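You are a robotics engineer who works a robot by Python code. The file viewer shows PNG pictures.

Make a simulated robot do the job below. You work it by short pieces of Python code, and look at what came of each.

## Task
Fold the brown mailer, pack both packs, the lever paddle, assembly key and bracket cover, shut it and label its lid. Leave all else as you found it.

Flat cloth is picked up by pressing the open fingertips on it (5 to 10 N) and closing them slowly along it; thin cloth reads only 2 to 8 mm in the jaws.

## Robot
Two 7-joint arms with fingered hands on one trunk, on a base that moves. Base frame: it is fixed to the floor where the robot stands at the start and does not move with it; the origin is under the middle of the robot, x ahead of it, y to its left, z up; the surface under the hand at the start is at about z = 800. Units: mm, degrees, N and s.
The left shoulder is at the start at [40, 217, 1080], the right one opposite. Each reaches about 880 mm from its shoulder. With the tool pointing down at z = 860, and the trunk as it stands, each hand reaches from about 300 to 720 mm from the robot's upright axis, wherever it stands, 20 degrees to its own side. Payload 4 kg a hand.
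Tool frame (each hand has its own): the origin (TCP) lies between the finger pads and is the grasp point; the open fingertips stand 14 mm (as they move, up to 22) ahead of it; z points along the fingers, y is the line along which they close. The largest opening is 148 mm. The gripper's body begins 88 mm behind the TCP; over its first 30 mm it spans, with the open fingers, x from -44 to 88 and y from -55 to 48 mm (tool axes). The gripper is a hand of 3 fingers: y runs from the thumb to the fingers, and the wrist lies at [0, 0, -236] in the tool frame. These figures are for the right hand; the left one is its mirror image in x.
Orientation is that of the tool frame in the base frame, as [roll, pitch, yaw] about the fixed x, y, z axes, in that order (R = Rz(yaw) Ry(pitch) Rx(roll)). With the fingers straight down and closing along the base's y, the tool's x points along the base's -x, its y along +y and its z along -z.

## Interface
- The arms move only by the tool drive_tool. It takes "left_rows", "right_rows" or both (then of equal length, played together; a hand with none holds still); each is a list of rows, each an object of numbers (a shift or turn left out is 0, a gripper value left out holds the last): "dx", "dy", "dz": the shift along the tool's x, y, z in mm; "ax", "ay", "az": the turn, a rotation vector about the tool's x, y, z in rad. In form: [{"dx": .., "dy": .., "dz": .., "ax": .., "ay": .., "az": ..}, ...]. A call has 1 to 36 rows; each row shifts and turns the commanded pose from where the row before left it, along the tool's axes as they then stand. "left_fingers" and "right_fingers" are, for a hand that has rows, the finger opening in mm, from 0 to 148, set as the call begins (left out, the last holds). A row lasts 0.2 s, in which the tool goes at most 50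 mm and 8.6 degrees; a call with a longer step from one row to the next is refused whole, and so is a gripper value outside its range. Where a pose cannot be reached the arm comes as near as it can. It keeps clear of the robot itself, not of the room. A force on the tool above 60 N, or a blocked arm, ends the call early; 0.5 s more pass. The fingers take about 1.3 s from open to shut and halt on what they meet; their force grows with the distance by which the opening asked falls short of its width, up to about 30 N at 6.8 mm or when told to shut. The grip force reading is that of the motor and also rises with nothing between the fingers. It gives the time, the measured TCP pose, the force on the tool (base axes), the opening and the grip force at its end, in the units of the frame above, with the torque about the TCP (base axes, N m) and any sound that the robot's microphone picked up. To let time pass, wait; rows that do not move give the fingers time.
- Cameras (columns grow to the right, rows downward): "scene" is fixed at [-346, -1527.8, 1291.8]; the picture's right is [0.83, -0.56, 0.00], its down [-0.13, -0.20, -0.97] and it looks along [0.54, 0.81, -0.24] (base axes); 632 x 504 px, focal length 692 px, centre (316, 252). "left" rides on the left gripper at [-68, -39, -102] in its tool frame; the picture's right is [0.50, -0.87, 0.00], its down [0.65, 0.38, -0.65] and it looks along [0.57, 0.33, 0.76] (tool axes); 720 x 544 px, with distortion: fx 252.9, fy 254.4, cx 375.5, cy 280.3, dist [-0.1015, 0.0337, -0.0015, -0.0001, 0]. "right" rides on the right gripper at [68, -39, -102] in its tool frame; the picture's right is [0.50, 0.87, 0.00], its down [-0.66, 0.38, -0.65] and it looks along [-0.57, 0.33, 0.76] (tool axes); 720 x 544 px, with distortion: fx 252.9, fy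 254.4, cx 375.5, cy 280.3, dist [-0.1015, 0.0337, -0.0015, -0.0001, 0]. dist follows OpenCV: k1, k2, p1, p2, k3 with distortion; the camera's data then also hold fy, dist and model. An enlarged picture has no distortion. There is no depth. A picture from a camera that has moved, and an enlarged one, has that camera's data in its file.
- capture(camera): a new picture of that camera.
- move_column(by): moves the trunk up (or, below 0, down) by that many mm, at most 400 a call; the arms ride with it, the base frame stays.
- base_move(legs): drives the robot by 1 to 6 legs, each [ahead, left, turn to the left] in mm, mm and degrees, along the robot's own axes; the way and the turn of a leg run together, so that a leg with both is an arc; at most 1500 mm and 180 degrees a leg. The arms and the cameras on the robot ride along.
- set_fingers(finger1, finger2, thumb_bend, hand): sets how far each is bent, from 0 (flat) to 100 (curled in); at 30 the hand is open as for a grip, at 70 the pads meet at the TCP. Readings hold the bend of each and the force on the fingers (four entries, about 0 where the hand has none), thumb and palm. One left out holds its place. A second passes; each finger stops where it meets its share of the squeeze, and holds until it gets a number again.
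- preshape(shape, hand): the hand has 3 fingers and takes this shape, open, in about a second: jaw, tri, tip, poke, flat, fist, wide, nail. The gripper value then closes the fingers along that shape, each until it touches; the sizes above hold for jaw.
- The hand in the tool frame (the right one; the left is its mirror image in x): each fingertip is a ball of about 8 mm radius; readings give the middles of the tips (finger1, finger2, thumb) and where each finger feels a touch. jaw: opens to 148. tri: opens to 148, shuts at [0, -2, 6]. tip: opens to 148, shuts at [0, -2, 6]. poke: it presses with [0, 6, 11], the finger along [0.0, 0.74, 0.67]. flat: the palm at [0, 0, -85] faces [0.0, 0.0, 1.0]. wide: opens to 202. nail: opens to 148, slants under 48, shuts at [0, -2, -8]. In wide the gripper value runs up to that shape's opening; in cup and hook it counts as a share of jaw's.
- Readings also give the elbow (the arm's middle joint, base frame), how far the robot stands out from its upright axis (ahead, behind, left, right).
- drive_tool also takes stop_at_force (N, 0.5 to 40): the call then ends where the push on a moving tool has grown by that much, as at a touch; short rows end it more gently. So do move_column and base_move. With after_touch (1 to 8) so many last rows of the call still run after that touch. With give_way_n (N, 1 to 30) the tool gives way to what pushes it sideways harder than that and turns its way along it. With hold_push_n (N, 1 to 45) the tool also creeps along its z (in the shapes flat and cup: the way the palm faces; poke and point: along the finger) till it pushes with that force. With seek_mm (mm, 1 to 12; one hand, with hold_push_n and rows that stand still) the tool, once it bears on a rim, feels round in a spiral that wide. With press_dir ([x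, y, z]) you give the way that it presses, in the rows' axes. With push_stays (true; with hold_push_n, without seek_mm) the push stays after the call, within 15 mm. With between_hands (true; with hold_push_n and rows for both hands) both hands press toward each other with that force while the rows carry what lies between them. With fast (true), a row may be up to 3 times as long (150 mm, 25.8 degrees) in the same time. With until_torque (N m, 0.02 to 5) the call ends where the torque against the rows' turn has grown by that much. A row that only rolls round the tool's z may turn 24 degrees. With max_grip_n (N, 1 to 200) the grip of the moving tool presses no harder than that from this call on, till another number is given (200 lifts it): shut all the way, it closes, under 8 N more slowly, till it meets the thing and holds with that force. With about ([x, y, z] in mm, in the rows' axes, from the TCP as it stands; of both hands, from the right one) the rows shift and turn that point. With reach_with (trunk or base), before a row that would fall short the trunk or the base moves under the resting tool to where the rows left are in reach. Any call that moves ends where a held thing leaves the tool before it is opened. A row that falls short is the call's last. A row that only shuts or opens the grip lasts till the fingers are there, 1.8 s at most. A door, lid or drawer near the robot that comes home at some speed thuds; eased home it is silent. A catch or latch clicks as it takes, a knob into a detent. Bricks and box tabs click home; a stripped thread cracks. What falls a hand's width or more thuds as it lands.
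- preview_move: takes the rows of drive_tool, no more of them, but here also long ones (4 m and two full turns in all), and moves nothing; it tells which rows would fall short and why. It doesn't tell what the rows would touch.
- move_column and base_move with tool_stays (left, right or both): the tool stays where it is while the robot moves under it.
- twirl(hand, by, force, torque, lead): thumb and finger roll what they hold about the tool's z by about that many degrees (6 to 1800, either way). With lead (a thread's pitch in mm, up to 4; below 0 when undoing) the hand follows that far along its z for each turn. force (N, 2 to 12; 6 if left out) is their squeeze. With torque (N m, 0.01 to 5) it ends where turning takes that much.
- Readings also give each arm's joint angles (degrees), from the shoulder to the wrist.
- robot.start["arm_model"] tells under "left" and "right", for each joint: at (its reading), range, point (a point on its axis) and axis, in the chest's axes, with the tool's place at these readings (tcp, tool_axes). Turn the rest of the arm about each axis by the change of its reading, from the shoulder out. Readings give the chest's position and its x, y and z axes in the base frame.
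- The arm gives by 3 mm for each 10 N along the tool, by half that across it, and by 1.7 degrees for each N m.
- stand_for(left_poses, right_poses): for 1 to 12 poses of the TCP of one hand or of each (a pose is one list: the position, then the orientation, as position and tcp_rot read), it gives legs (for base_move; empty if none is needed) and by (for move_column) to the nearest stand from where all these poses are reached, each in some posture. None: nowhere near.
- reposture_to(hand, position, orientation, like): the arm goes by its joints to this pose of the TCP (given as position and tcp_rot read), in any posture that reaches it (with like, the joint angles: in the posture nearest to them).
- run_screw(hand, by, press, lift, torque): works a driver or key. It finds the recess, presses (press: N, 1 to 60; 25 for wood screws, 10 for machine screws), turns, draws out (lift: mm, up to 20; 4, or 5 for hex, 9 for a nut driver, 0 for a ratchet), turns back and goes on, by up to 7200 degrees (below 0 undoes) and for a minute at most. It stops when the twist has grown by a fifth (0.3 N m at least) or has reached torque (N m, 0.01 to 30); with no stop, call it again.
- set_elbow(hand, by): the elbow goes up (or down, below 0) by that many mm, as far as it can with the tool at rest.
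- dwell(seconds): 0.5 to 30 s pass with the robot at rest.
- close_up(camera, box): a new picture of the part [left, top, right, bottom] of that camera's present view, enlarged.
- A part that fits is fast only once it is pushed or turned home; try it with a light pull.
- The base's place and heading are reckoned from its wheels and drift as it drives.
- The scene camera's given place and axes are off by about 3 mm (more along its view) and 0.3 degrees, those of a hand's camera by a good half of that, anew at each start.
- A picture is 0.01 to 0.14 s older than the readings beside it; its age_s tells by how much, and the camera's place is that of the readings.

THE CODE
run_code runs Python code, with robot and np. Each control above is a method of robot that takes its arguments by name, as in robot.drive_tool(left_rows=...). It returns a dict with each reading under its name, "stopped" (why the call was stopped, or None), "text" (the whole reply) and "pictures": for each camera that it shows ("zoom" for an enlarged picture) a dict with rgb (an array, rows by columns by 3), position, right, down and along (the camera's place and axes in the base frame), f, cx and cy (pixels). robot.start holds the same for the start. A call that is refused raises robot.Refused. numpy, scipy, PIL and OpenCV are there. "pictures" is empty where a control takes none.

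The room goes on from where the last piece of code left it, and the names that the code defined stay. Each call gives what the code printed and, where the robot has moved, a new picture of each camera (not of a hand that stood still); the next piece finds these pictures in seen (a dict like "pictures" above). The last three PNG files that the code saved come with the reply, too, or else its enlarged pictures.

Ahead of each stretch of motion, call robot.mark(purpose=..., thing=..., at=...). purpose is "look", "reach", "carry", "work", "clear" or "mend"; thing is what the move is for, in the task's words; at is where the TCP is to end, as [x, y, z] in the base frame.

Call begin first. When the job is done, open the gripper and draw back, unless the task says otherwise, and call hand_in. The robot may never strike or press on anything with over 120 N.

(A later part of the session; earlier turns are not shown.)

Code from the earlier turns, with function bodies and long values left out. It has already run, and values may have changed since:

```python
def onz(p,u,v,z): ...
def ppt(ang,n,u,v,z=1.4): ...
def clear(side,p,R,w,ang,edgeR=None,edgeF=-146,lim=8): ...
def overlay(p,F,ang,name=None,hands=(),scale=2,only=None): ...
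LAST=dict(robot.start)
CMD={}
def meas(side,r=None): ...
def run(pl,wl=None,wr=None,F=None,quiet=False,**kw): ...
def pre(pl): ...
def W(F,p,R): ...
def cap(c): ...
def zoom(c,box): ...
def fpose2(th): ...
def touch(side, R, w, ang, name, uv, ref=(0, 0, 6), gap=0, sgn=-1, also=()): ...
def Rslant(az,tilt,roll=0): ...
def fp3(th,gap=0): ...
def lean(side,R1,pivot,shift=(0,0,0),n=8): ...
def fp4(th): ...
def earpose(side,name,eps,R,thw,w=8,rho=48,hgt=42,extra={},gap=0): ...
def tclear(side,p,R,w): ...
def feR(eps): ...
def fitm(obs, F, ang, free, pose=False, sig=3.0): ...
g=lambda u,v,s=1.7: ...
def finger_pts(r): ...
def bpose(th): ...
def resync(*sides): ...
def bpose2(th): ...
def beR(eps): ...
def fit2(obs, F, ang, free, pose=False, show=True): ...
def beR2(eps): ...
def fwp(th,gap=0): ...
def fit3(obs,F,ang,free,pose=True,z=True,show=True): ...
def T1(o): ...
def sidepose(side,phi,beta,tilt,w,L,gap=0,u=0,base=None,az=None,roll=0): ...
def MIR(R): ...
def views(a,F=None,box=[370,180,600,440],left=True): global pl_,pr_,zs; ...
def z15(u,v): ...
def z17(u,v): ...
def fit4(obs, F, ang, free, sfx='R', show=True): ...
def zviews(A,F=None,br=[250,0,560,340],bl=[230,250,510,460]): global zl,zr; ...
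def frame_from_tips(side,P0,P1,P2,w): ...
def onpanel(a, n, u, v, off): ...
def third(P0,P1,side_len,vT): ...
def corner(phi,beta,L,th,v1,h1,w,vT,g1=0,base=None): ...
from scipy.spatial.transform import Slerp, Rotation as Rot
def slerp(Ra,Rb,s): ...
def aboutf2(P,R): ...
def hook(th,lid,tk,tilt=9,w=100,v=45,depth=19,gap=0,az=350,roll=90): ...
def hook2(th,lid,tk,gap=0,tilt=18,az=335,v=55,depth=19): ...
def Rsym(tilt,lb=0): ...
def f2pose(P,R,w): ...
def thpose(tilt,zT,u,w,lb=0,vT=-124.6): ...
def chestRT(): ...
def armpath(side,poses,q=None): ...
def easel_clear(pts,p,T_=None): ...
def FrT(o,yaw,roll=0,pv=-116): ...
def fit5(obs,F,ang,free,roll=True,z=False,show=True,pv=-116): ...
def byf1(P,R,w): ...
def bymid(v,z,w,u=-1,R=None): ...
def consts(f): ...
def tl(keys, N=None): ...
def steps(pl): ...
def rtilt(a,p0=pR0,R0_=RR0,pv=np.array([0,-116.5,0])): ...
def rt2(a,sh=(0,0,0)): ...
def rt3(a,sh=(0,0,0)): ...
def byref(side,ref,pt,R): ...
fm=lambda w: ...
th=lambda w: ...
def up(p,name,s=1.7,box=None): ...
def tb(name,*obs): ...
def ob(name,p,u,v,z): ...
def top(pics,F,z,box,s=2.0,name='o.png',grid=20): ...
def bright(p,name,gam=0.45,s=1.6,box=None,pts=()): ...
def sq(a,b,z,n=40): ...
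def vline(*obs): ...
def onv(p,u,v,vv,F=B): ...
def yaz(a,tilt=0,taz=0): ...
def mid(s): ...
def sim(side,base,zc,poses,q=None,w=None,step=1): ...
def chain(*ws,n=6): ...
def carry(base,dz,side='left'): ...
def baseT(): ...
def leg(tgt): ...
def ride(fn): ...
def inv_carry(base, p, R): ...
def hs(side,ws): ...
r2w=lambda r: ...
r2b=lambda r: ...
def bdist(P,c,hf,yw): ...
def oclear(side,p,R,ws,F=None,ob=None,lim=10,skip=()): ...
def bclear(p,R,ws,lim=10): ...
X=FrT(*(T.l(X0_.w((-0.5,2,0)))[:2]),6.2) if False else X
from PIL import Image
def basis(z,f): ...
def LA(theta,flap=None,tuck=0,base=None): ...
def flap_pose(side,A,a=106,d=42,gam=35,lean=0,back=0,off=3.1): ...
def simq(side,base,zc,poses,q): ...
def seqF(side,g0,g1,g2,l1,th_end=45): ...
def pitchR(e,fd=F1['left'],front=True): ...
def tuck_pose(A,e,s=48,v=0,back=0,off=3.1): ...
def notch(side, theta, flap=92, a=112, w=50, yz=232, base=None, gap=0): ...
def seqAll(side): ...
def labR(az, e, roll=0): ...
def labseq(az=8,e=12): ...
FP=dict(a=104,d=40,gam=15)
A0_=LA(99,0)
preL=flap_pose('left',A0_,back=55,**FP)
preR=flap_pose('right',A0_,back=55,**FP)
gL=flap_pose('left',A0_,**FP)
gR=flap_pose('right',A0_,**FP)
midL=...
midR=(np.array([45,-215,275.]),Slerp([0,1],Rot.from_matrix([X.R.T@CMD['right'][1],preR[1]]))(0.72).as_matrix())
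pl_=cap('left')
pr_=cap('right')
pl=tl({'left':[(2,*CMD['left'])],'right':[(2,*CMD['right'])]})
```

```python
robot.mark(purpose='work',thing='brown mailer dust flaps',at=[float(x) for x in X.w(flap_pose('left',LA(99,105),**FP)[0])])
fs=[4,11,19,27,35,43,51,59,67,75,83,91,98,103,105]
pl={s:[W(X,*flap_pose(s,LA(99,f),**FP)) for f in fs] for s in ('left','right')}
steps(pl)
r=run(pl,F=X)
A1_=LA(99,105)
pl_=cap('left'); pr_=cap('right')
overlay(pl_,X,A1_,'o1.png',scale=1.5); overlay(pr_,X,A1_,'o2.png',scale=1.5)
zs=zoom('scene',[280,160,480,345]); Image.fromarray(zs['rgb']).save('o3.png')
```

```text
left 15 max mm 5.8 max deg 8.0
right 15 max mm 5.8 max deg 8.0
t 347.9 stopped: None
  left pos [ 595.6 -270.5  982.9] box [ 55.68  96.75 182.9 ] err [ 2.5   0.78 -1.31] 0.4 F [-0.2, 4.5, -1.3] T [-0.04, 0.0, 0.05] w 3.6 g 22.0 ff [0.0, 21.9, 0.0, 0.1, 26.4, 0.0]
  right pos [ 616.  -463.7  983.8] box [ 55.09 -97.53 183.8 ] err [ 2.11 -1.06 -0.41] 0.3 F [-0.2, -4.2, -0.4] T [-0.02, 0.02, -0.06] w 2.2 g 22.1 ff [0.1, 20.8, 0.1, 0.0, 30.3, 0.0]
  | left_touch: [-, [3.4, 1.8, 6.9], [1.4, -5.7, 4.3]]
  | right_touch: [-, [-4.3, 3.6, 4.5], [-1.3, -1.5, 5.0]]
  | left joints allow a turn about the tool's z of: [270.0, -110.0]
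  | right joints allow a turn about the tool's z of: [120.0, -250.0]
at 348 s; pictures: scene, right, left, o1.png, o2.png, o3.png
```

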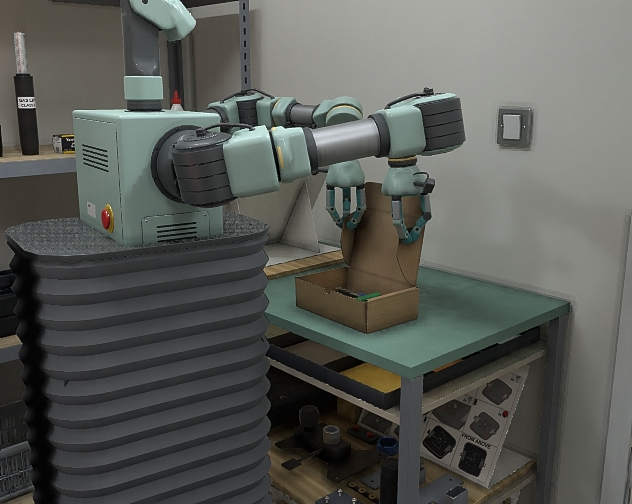

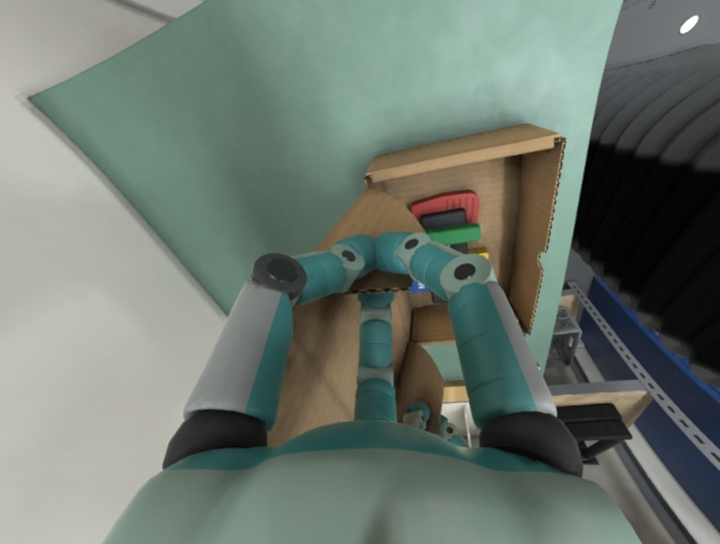

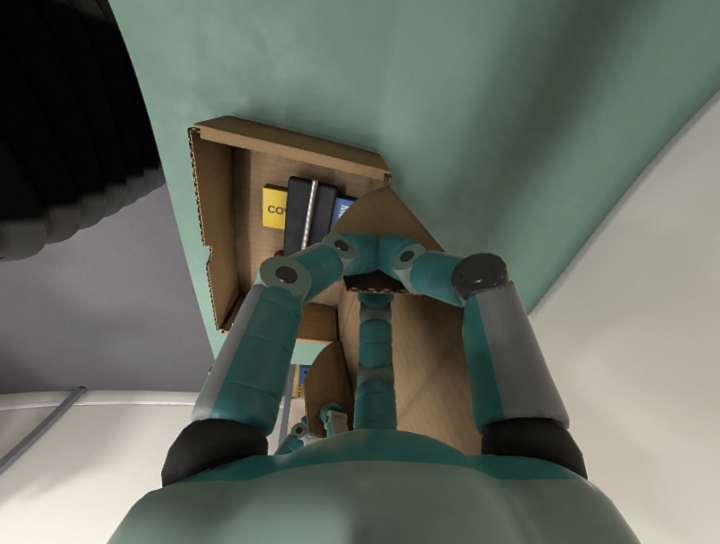

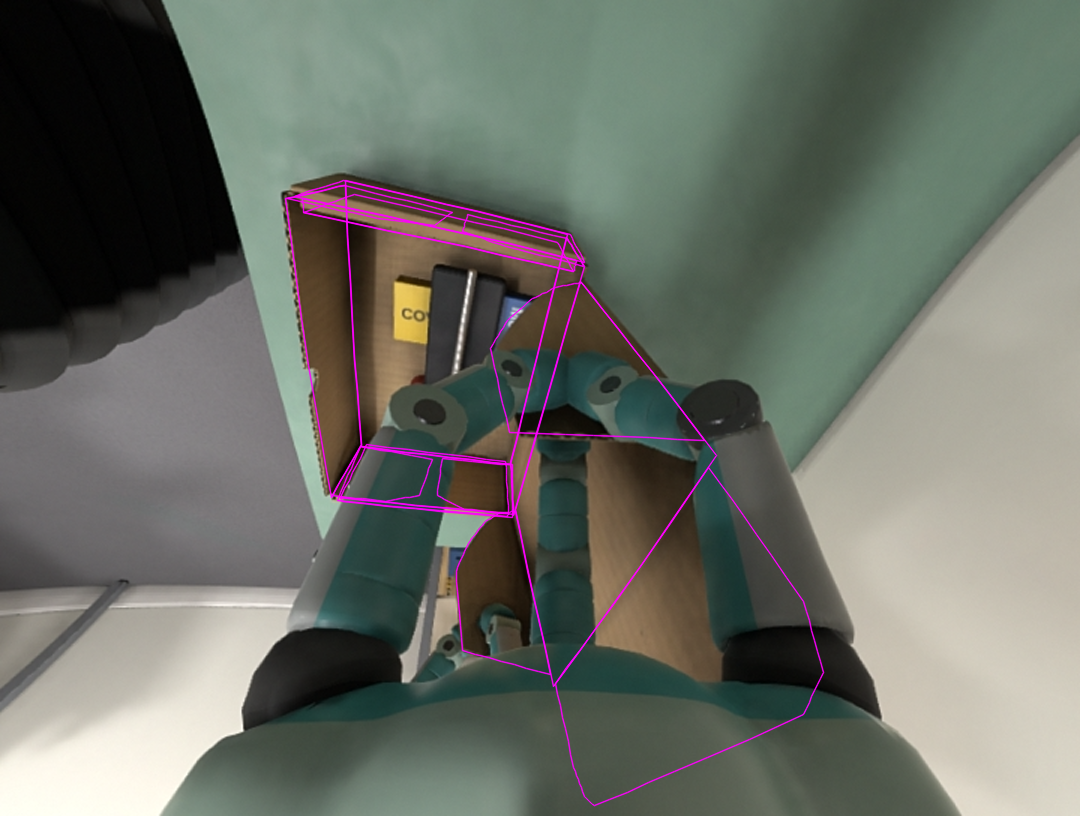

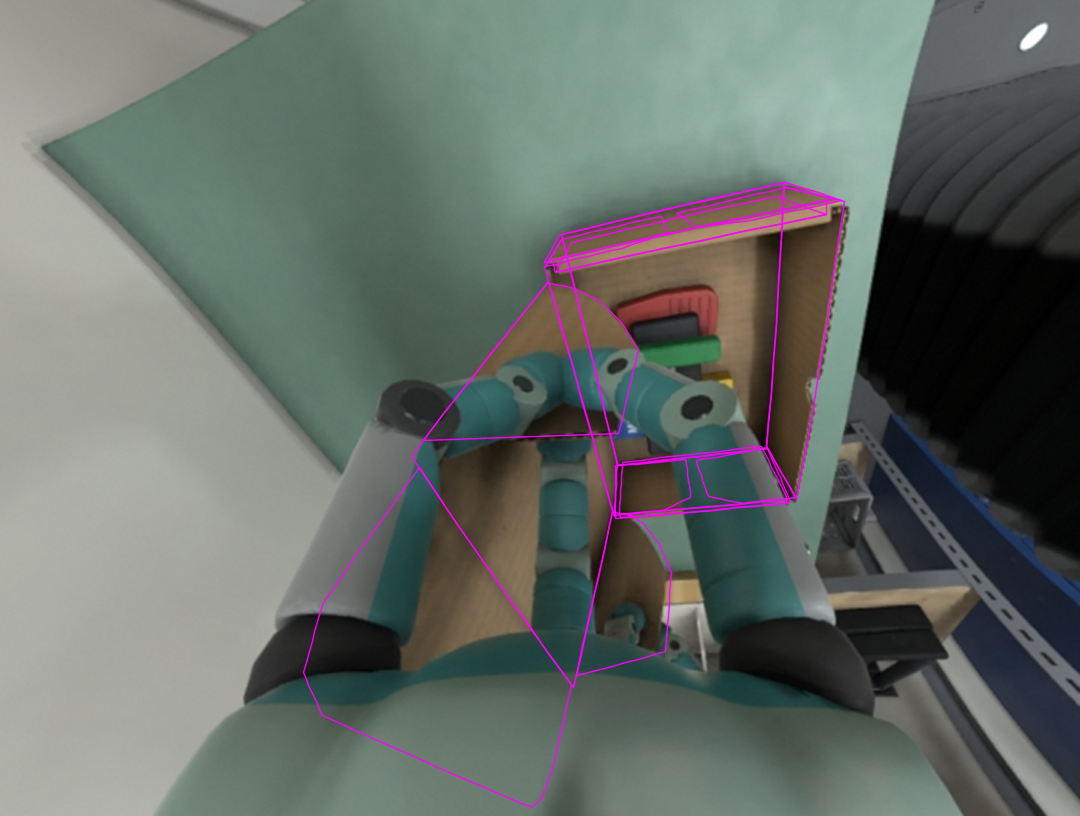

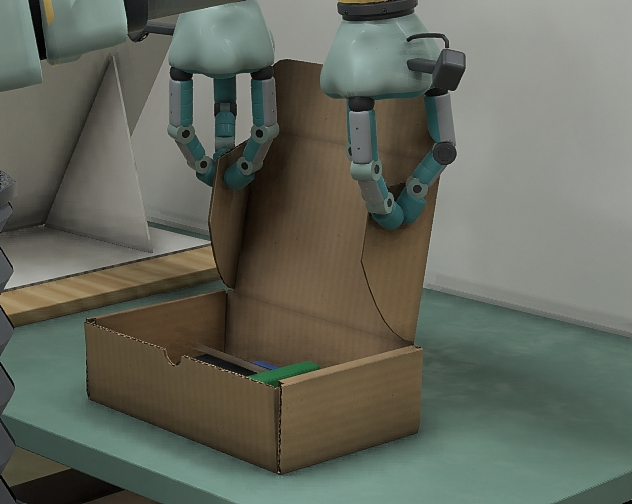

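```python
FE=117
eL=flap_pose('left',LA(99,FE),**FP)
print(clear('left',*eL,4,LA(99,FE),lim=20))
for dv in ((0,0),(4,10),(6,16),(6,22),(8,26)):
    p=eL[0]+[dv[0],dv[1],0]
    print(dv,[ (f,clear('left',p,eL[1],52,LA(99,f),lim=12)) for f in (47,57,67)])
for up_ in (10,25,45):
    p=eL[0]+[6,20,0]-up_*eL[1][:,2]
    print(up_,p.round(0),[ (f,clear('left',p,eL[1],52,LA(99,f),lim=12)) for f in (47,62)])
print(tuck_pose(LA(99,55,0),90)[0].round(1),tuck_pose(LA(122,55,95),47)[0].round(1),tuck_pose(LA(102,55,45),68)[0].round(1))
for t_,f_,e_ in ((99,0,90),(101,20,72),(109,50,60),(117,78,51),(122,95,47)):
    A=LA(t_,55,f_); print(t_,f_,e_,clear('left',*tuck_pose(A,e_),4,A,lim=15))
```

```text
{'lid': (15.4, 'f2p'), 'tuck': (14.3, 'body'), 'dustL': (-2.5, 'f2d')}
(0, 0) [(47, {'lid': (10.6, 'f2p'), 'tuck': (9.6, 'f2p'), 'dustL': (-5.4, 'thd')}), (57, {'lid': (10.6, 'f2p'), 'tuck': (9.6, 'f2p'), 'dustL': (-9.4, 'thd')}), (67, {'lid': (10.6, 'f2p'), 'tuck': (9.6, 'f2p'), 'dustL': (-7.7, 'thd')})]
(4, 10) [(47, {'lid': (7.0, 'f2m'), 'tuck': (5.7, 'f2p'), 'dustL': (-6.4, 'thd')}), (57, {'lid': (7.0, 'f2m'), 'tuck': (5.7, 'f2p'), 'dustL': (-1.5, 'thd')}), (67, {'lid': (7.0, 'f2m'), 'tuck': (5.7, 'f2p'), 'dustL': (2.9, 'thm')})]
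(6, 16) [(47, {'lid': (5.0, 'f2m'), 'tuck': (3.7, 'f2p'), 'dustL': (-0.7, 'thd')}), (57, {'lid': (5.0, 'f2m'), 'tuck': (3.7, 'f2p'), 'dustL': (4.6, 'thd')}), (67, {'lid': (5.0, 'f2m'), 'tuck': (3.7, 'f2p'), 'dustL': (9.0, 'thm')})]
(6, 22) [(47, {'lid': (5.0, 'f2m'), 'tuck': (3.7, 'f2p'), 'dustL': (3.8, 'thd')}), (57, {'lid': (5.0, 'f2m'), 'tuck': (3.7, 'f2p'), 'dustL': (9.6, 'thd')}), (67, {'lid': (5.0, 'f2m'), 'tuck': (3.7, 'f2p'), 'dustL': (7.9, 'f1d')})]
(8, 26) [(47, {'lid': (3.1, 'f2m'), 'tuck': (1.7, 'f2p'), 'dustL': (8.1, 'thd')}), (57, {'lid': (3.1, 'f2m'), 'tuck': (1.7, 'f2p')}), (67, {'lid': (3.1, 'f2m'), 'tuck': (1.7, 'f2p'), 'dustL': (3.5, 'f1d')})]
10 [ 61. 107. 194.] [(47, {'lid': (8.6, 'f2d'), 'tuck': (6.0, 'f2p'), 'dustL': (1.8, 'thd')}), (62, {'lid': (8.6, 'f2d'), 'tuck': (6.0, 'f2p'), 'dustL': (9.8, 'thd')})]
25 [ 60. 105. 209.] [(47, {'tuck': (9.5, 'f2p'), 'dustL': (4.0, 'thd')}), (62, {'tuck': (9.5, 'f2p'), 'dustL': (10.1, 'thd')})]
45 [ 58. 103. 228.] [(47, {}), (62, {})]
[109.5  -0.  265. ] [108.1  -0.  219.8] [ 80.8  -0.  257.2]
99 0 90 {'tuck': (-2.6, 'f1d')}
101 20 72 {'tuck': (-2.6, 'f1d')}
109 50 60 {'tuck': (-2.5, 'f1d')}
117 78 51 {'tuck': (-2.7, 'f1d')}
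122 95 47 {'tuck': (-2.9, 'f1d')}
at 348 s; pictures: none, as the robot has not moved
```

```python
pl={s:[W(X,*flap_pose(s,LA(99,f),**FP)) for f in (112,117)] for s in ('left','right')}
r=run(pl,F=X,quiet=True); print(r['stopped'], LAST['left_force'] if 'left_force' in LAST else '')
eL=flap_pose('left',LA(99,FE),**FP); eR=flap_pose('right',LA(99,FE),**FP)
a1=eL[0]+[3,19,0]; a2=a1+[0,2,0]-45*eL[1][:,2]
tpre=tuck_pose(LA(99,55,0),90,back=38)
waitR=(np.array([85,-175,245.]),MIR(yaz(232)))
m_=np.array([1,-1,1.])
pl=tl({'left':[(4,*W(X,a1,eL[1])),(7,*W(X,a2,eL[1])),(10,*W(X,np.array([58,80,298.]),yaz(239,6,0))),(14,*W(X,*tpre))],
       'right':[(4,*W(X,a1*m_,eR[1])),(7,*W(X,a2*m_,eR[1])),(10,*W(X,np.array([60,-160,243.]),MIR(yaz(234,4,0)))),(13,*W(X,*waitR))]})
steps(pl)
ok=True
for s in ('left','right'):
    for i,(p,R) in enumerate(pl[s]):
        c=clear(s,X.l(p),X.R.T@R,50,LA(99,57),lim=9)
        if c and i>=3: print(s,i,X.l(p).round(0),c); ok&=min(v[0] for v in c.values())>2
print(ok)
if ok:
    robot.mark(purpose='reach',thing='brown mailer tuck',at=[float(x) for x in X.w(tuck_pose(LA(99,55,0),90)[0])])
    r=run(pl,wl=50,wr=50,F=X)
    A1_=LA(99,57)
    pl_=cap('left'); pr_=cap('right')
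    overlay(pl_,X,A1_,'o1.png',scale=1.5); overlay(pr_,X,A1_,'o2.png',scale=1.5)
    zs=zoom('scene',[280,160,480,345]); Image.fromarray(zs['rgb']).save('o3.png')
```

```text
None 
left 14 max mm 32.1 max deg 3.2
right 14 max mm 26.1 max deg 3.0
left 3 [ 59. 107. 184.] {'lid': (8.1, 'f2p'), 'tuck': (6.8, 'f2p'), 'dustL': (4.8, 'thd')}
left 4 [ 58. 107. 191.] {'tuck': (8.8, 'f2p'), 'dustL': (4.6, 'thd')}
left 5 [ 56. 105. 209.] {'dustL': (6.2, 'thd')}
right 3 [  59. -107.  184.] {'lid': (8.1, 'f2p'), 'tuck': (6.8, 'f2p'), 'dustR': (4.8, 'thd')}
right 4 [  58. -106.  194.] {'dustR': (4.2, 'thd')}
right 5 [  56. -104.  214.] {'dustR': (8.7, 'thd')}
True
t 352.9 stopped: None
  left pos [ 661.8 -361.2 1101. ] box [111.7   -0.57 301.  ] err [ 2.24 -0.33 -1.99] 0.2 F [0.0, -0.6, -0.4] T [-0.02, 0.0, -0.03] w 49.8 g 0.1 ff [0.0, 0.0, 0.0, 0.0, 0.1, 0.2]
  right pos [ 656.  -537.  1043.2] box [  86.94 -174.72  243.2 ] err [ 1.9   0.49 -1.8 ] 0.4 F [0.2, -0.1, -0.7] T [0.02, 0.0, -0.04] w 50.5 g 0.0 ff [0.1, 0.0, 0.1, 0.1, 0.1, 0.0]
  | left joints allow a turn about the tool's z of: [240.0, -100.0]
  | right joints allow a turn about the tool's z of: [140.0, -220.0]
at 353 s; pictures: scene, right, left, o1.png, o2.png, o3.png
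```

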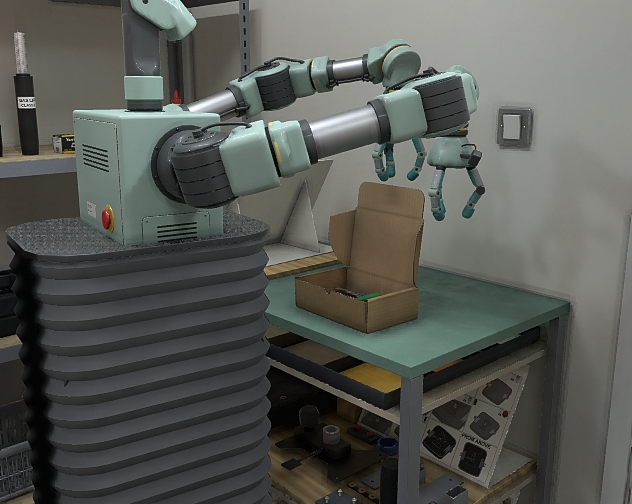

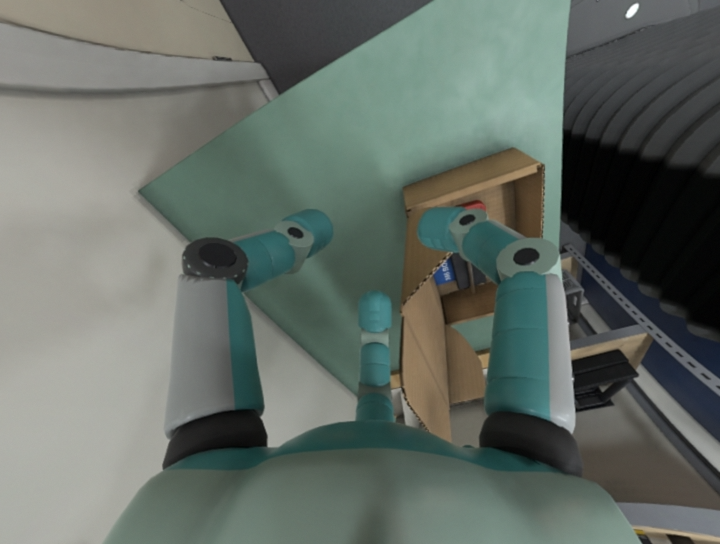

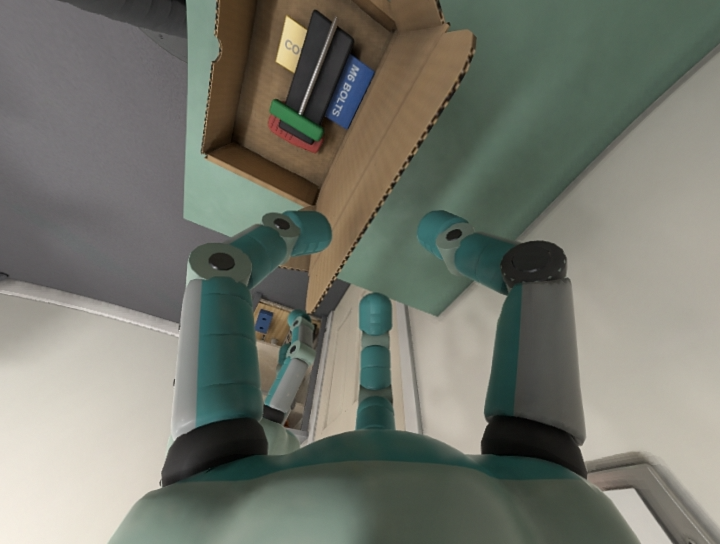

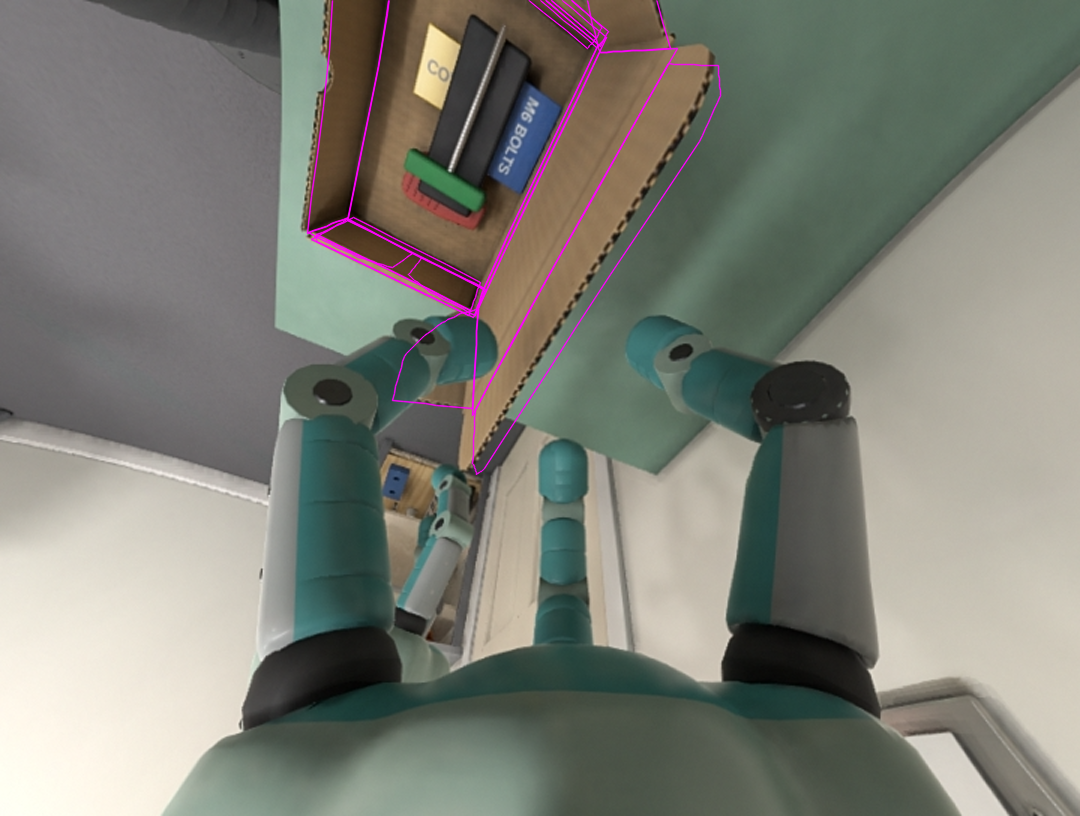

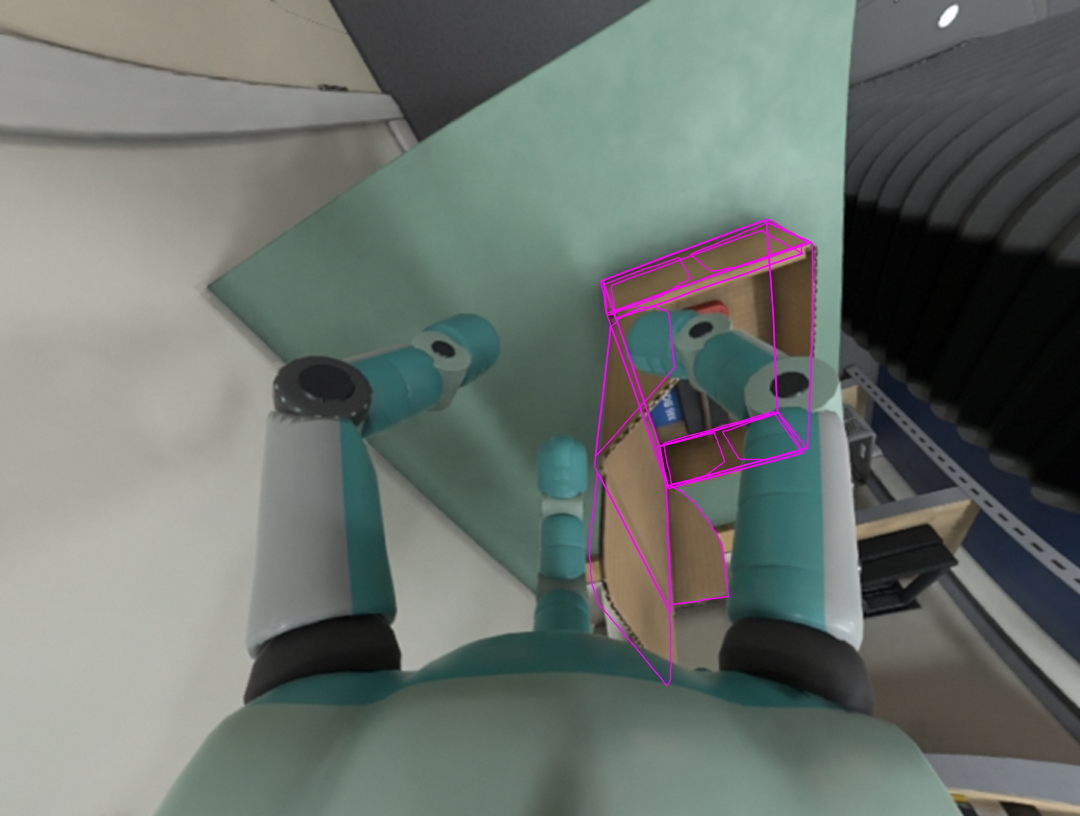

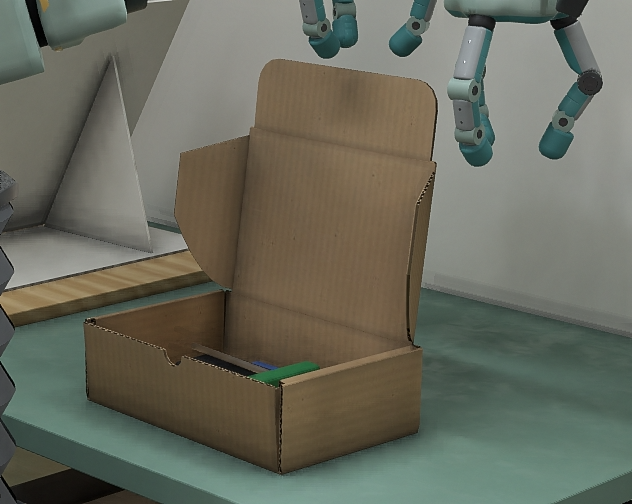

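```python
for px in ((690,115),(620,228),(560,322),(500,425)):
    print(X.l(onz(pl_,px[0]/1.5,px[1]/1.5,800+273)).round(1))
print(ppt(LA(99,57),'tuck',348,0).round(1))
obs=[(pr_,'outR',(-75,-115),(767/1.5,220/1.5)),(pr_,'outR',(76,-115),(604/1.5,283/1.5)),(pr_,'lid',(286,-104),(603/1.5,463/1.5)),(pr_,'dustR',(260,-163),(681/1.5,379/1.5)),(pr_,'dustL',(260,163),(725/1.5,596/1.5)),
     (pr_,'front',(-141,-112.5),(817/1.5,247/1.5)),(pr_,'back',(142,-112.5),(611/1.5,316/1.5)),(pr_,'back',(142,112.5),(668/1.5,487/1.5)),(pl_,'front',(-141,-112.5),(304/1.5,230/1.5)),(pl_,'back',(142,-112.5),(472/1.5,314/1.5)),(pl_,'lid',(286,104),(671/1.5,38/1.5))]
Af,Xf=fit5(obs,X,LA(99,57),['lid','dustL','dustR','front'],roll=False)
```

```text
[102.5  83.4 273. ]
[102.8  48.5 273. ]
[102.5   9.9 273. ]
[103.8 -48.6 273. ]
[108.6   0.  272.8]
{'lid': -6.4, 'dustL': 49.2, 'dustR': 59.8, 'front': 84.7} [-1.7  1.7 -0.1] T [1.3 5.7 0. ] 6.1 res [ 1.5 -0.2 -1.  -1.2 -1.5  2.1  2.7 -5.8  0.6  1.4 -1.  -2.2 -0.8  0.3  0.1 -0.1 -0.1 -0.6  0.5 -0.9  1.4 -0.3]
at 353 s; pictures: none, as the robot has not moved
```

```python
X=Xf
ERRL=np.array([2.0,0,-1.0])   # the arm's offset here, measured minus commanded
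def TP(t_,f_,e_,back=0):
    p,R=tuck_pose(LA(t_,58,f_),e_,back=back); return W(X,p-ERRL,R)
pl=tl({'left':[(4,*TP(98.4,2,90))]})
r=run(pl,F=X,quiet=True); print(r['stopped'])
r=run(tl({'left':[(2,*CMD['left'])]}),wl=0,F=X,max_grip_n=15)
p,R=meas('left'); print([X.l(p+R@t).round(1) for t in np.array(LAST['left_fingertips'])])
seq=[(98.4,5,83),(99,14,75),(102,28,68),(106,42,63),(110,56,58),(114,69,54),(117.5,80,51),(120,89,48.5),(122,95,47)]
plT={'left':[TP(*x) for x in seq]}
steps(plT); pre(plT); print([X.l(p).round(0) for p,R in plT['left']])
```

```text
None
t 357.3 stopped: None
  left pos [ 653.8 -360.4 1067.7] box [105.54  -0.34 267.7 ] err [ 1.71 -0.16  1.19] 0.2 F [-0.2, 0.0, 0.4] T [0.03, 0.04, -0.02] w 2.3 g 15.5 ff [14.5, 0.0, 0.1, 0.0, 15.7, 0.1]
  right pos [ 656.1 -537.  1043.3] box [  89.18 -176.2   243.3 ] err [ 2.    0.49 -1.7 ] 0.4 F [-0.1, 0.1, 0.5] T [0.01, -0.02, -0.03] w 50.5 g 0.1 ff [0.0, 0.1, 0.1, 0.0, 0.1, 0.0]
  | left_touch: [[-4.9, 2.1, 6.3], -, [-0.9, -2.4, 4.4]]
  | left joints allow a turn about the tool's z of: [250.0, -110.0]
[array([ 96.2,  -0.4, 262.6]), array([109.5,  -6.1, 262.4]), array([108.4,   6.4, 263.1])]
left 9 max mm 9.3 max deg 8.0
9 rows; preview: every row is in reach
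left fingertips at the last pose, as now bent (base frame): [[652.0, -361.0, 1011.0], [662.0, -365.0, 1020.0], [661.0, -354.0, 1020.0]]
[array([101.,   0., 267.]), array([ 94.,  -0., 267.]), array([ 92.,   0., 264.]), array([ 93.,  -0., 259.]), array([ 95.,  -0., 251.]), array([ 98.,   0., 243.]), array([101.,   0., 234.]), array([104.,  -0., 226.]), array([106.,  -0., 221.])]
at 357 s; pictures: scene, left
```

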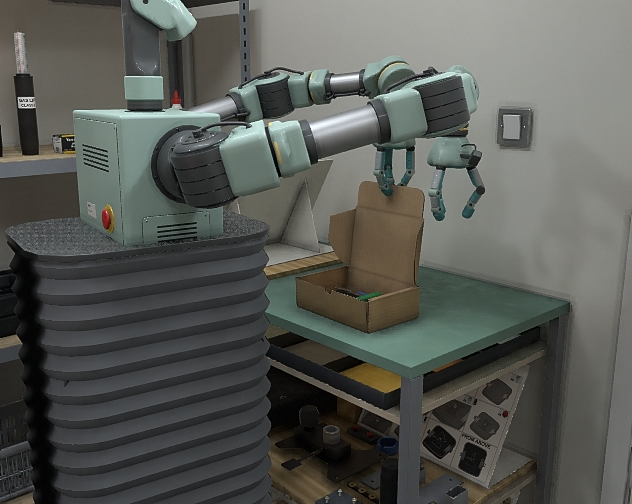

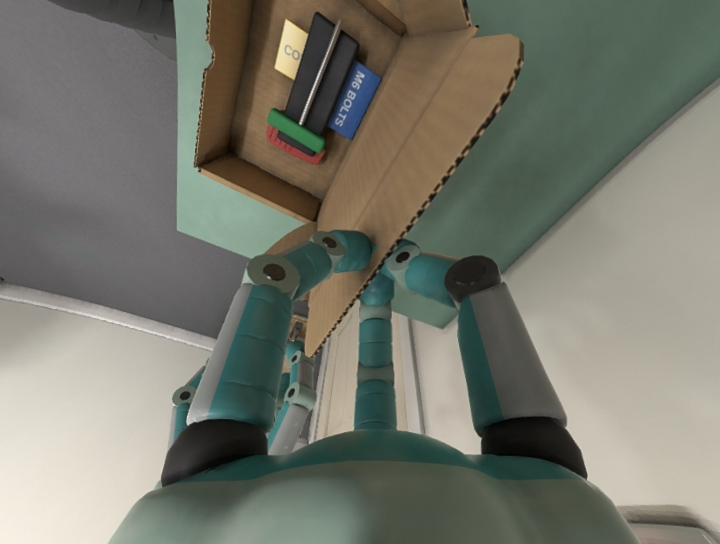

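```python
ERRL=np.array([1.5,0,1.0])
def TP(t_,f_,e_,back=0):
    p,R=tuck_pose(LA(t_,58,f_),e_,s=50,back=back); return W(X,p-ERRL,R)
plT={'left':[TP(*x) for x in seq]}
steps(plT)
robot.mark(purpose='work',thing='brown mailer tuck',at=[float(x) for x in plT['left'][-1][0]])
r=run(plT,F=X)
A1_=LA(122,58,95)
pl_=cap('left'); pr_=cap('right')
overlay(pl_,X,A1_,'o1.png',scale=1.5); overlay(pr_,X,A1_,'o2.png',scale=1.5)
zs=zoom('scene',[280,160,480,345]); Image.fromarray(zs['rgb']).save('o3.png')
```

```text
left 9 max mm 9.4 max deg 8.0
t 359.5 stopped: None
  left pos [ 654.1 -360.5 1026.4] box [105.83  -0.48 226.4 ] err [ 1.07 -0.36  6.72] 1.3 F [0.9, 1.6, 9.5] T [0.16, -0.29, -0.03] w 2.3 g 15.2 ff [15.5, 0.0, 0.0, 0.0, 26.5, 0.0]
  right pos [ 656.2 -536.7 1043.2] box [  89.31 -175.91  243.2 ] err [ 2.1   0.79 -1.8 ] 0.4 F [0.4, 0.8, -0.7] T [-0.03, -0.02, 0.01] w 50.5 g 0.1 ff [0.0, 0.0, 0.0, 0.0, 0.1, 0.0]
  | left_touch: [[-7.2, 3.3, 5.7], -, [-1.8, -5.7, 10.5]]
  | left joints allow a turn about the tool's z of: [340.0, -50.0]
at 360 s; pictures: scene, left, o1.png, o2.png, o3.png
```

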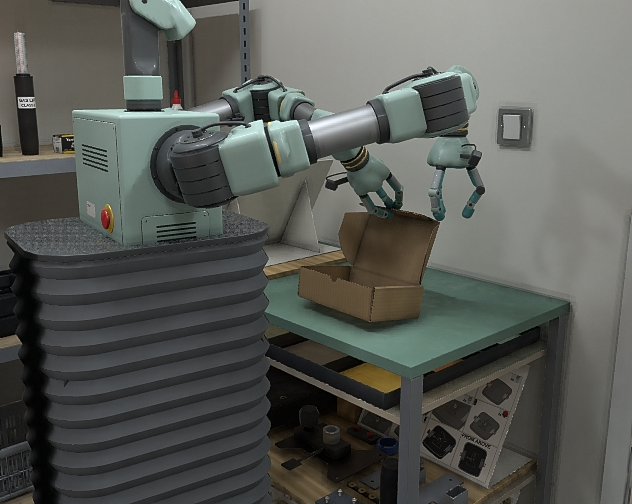

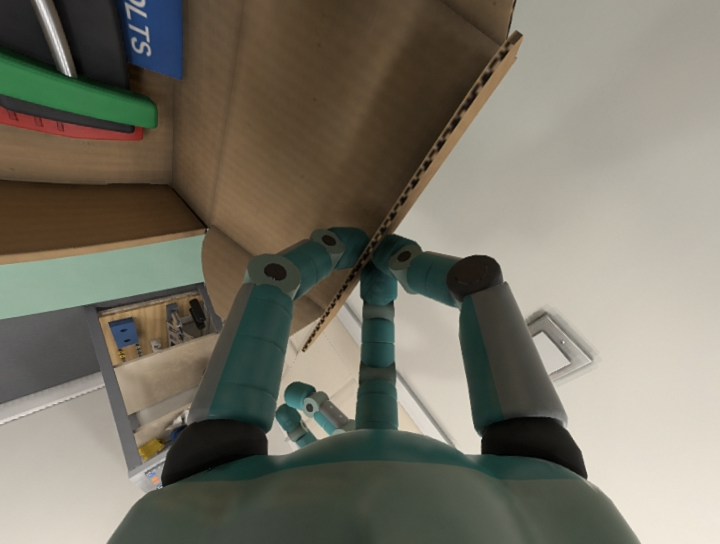

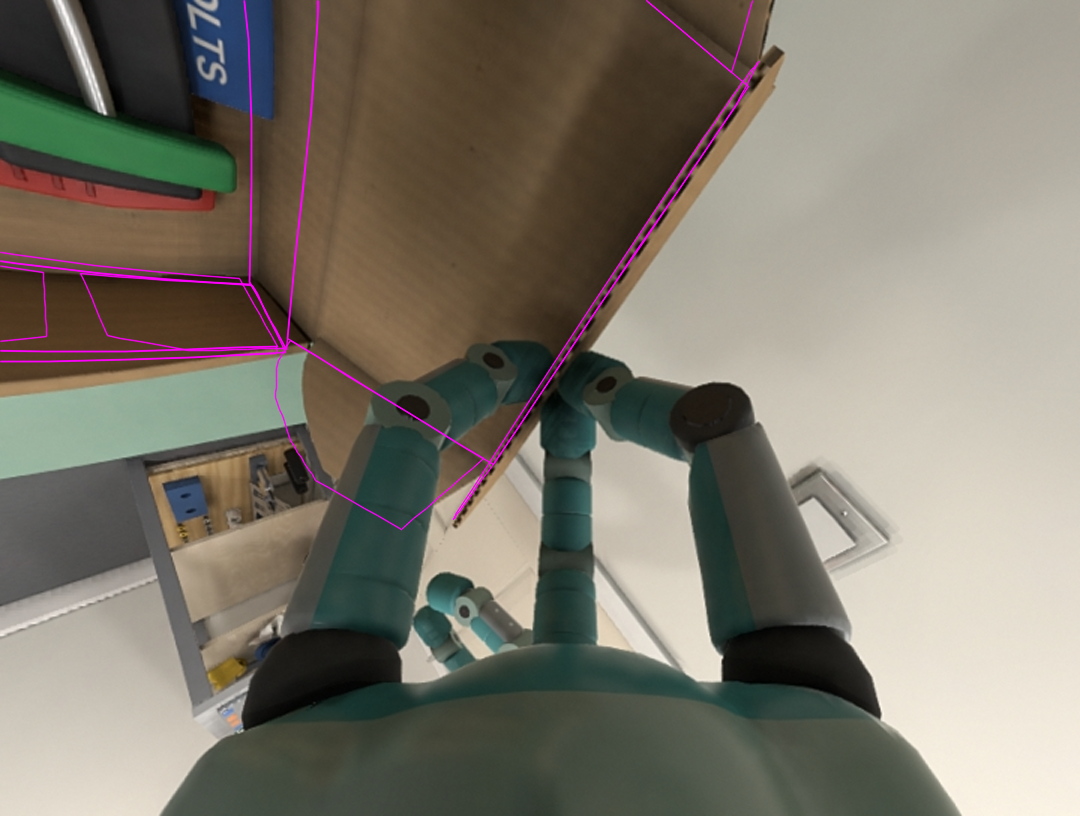

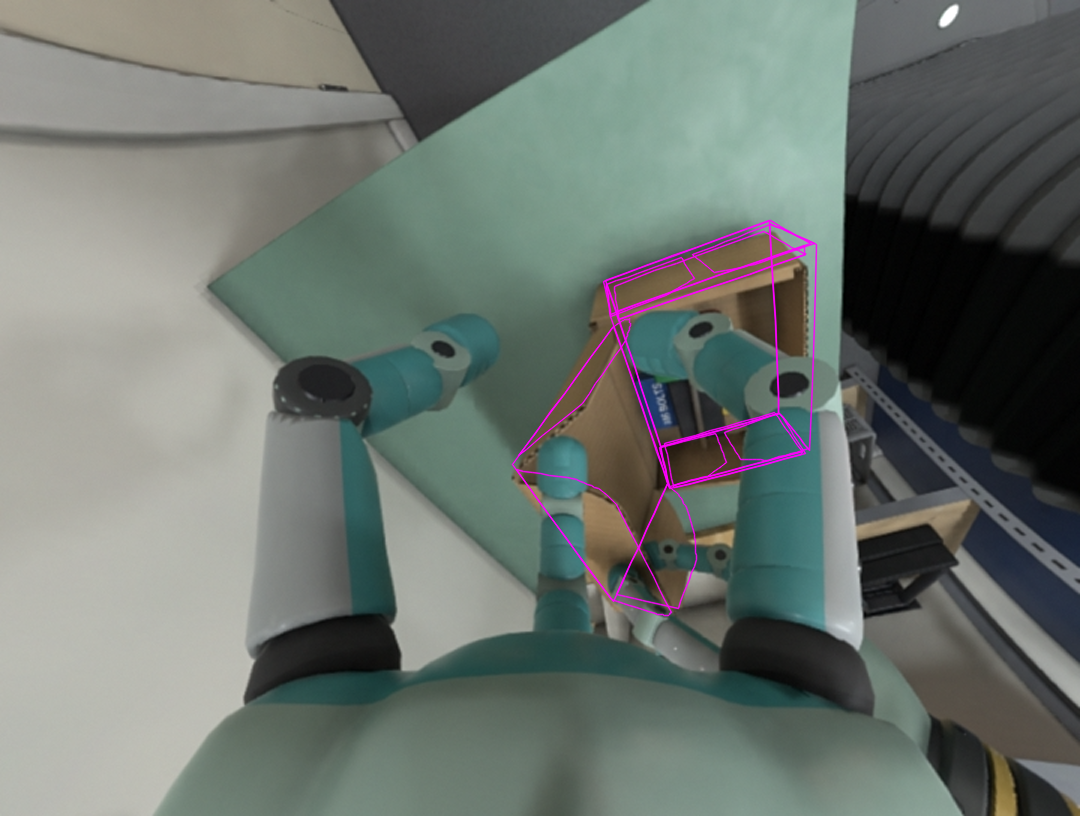

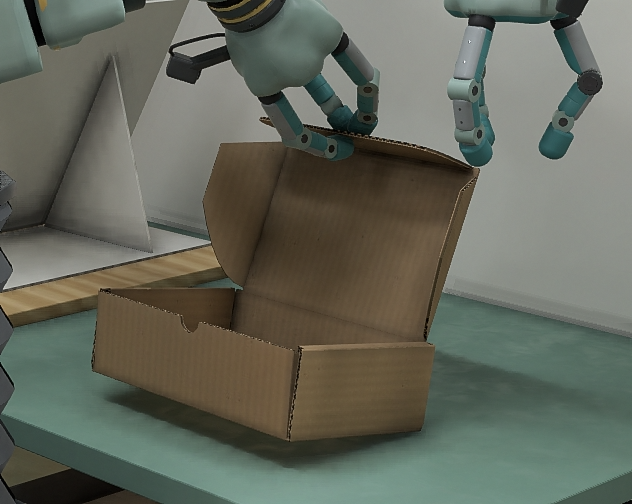

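```python
seq2=[(119,90,48),(115,83,49.5),(111,75,52),(107,66,55),(104,57,59),(101.5,49,63),(100,42,67),(99,37,70)]
pl={'left':[TP(*x) for x in seq2]}
steps(pl)
r=run(pl,F=X)
A1_=LA(99,58,37)
pl_=cap('left'); pr_=cap('right')
overlay(pl_,X,A1_,'o1.png',scale=1.5); overlay(pr_,X,A1_,'o2.png',scale=1.5)
zs=zoom('scene',[280,160,480,345]); Image.fromarray(zs['rgb']).save('o3.png')
```

```text
left 8 max mm 10.1 max deg 4.0
t 362.2 stopped: None
  left pos [ 624.5 -363.2 1062.4] box [ 76.11  -0.03 262.4 ] err [1.32 0.11 0.97] 0.2 F [0.8, 0.6, -0.4] T [0.01, -0.05, 0.0] w 2.3 g 15.1 ff [13.6, 0.0, 0.1, 0.0, 0.0, 0.0]
  right pos [ 656.4 -536.9 1043.2] box [  89.49 -176.13  243.2 ] err [ 2.3   0.59 -1.8 ] 0.4 F [-0.9, 1.4, -0.1] T [0.0, 0.04, -0.01] w 50.5 g 0.1 ff [0.1, 0.1, 0.0, 0.0, 0.0, 0.0]
  | left_touch: [[-4.6, 2.2, 5.3], -, -]
  | left joints allow a turn about the tool's z of: [290.0, -80.0]
at 362 s; pictures: scene, left, o1.png, o2.png, o3.png
```

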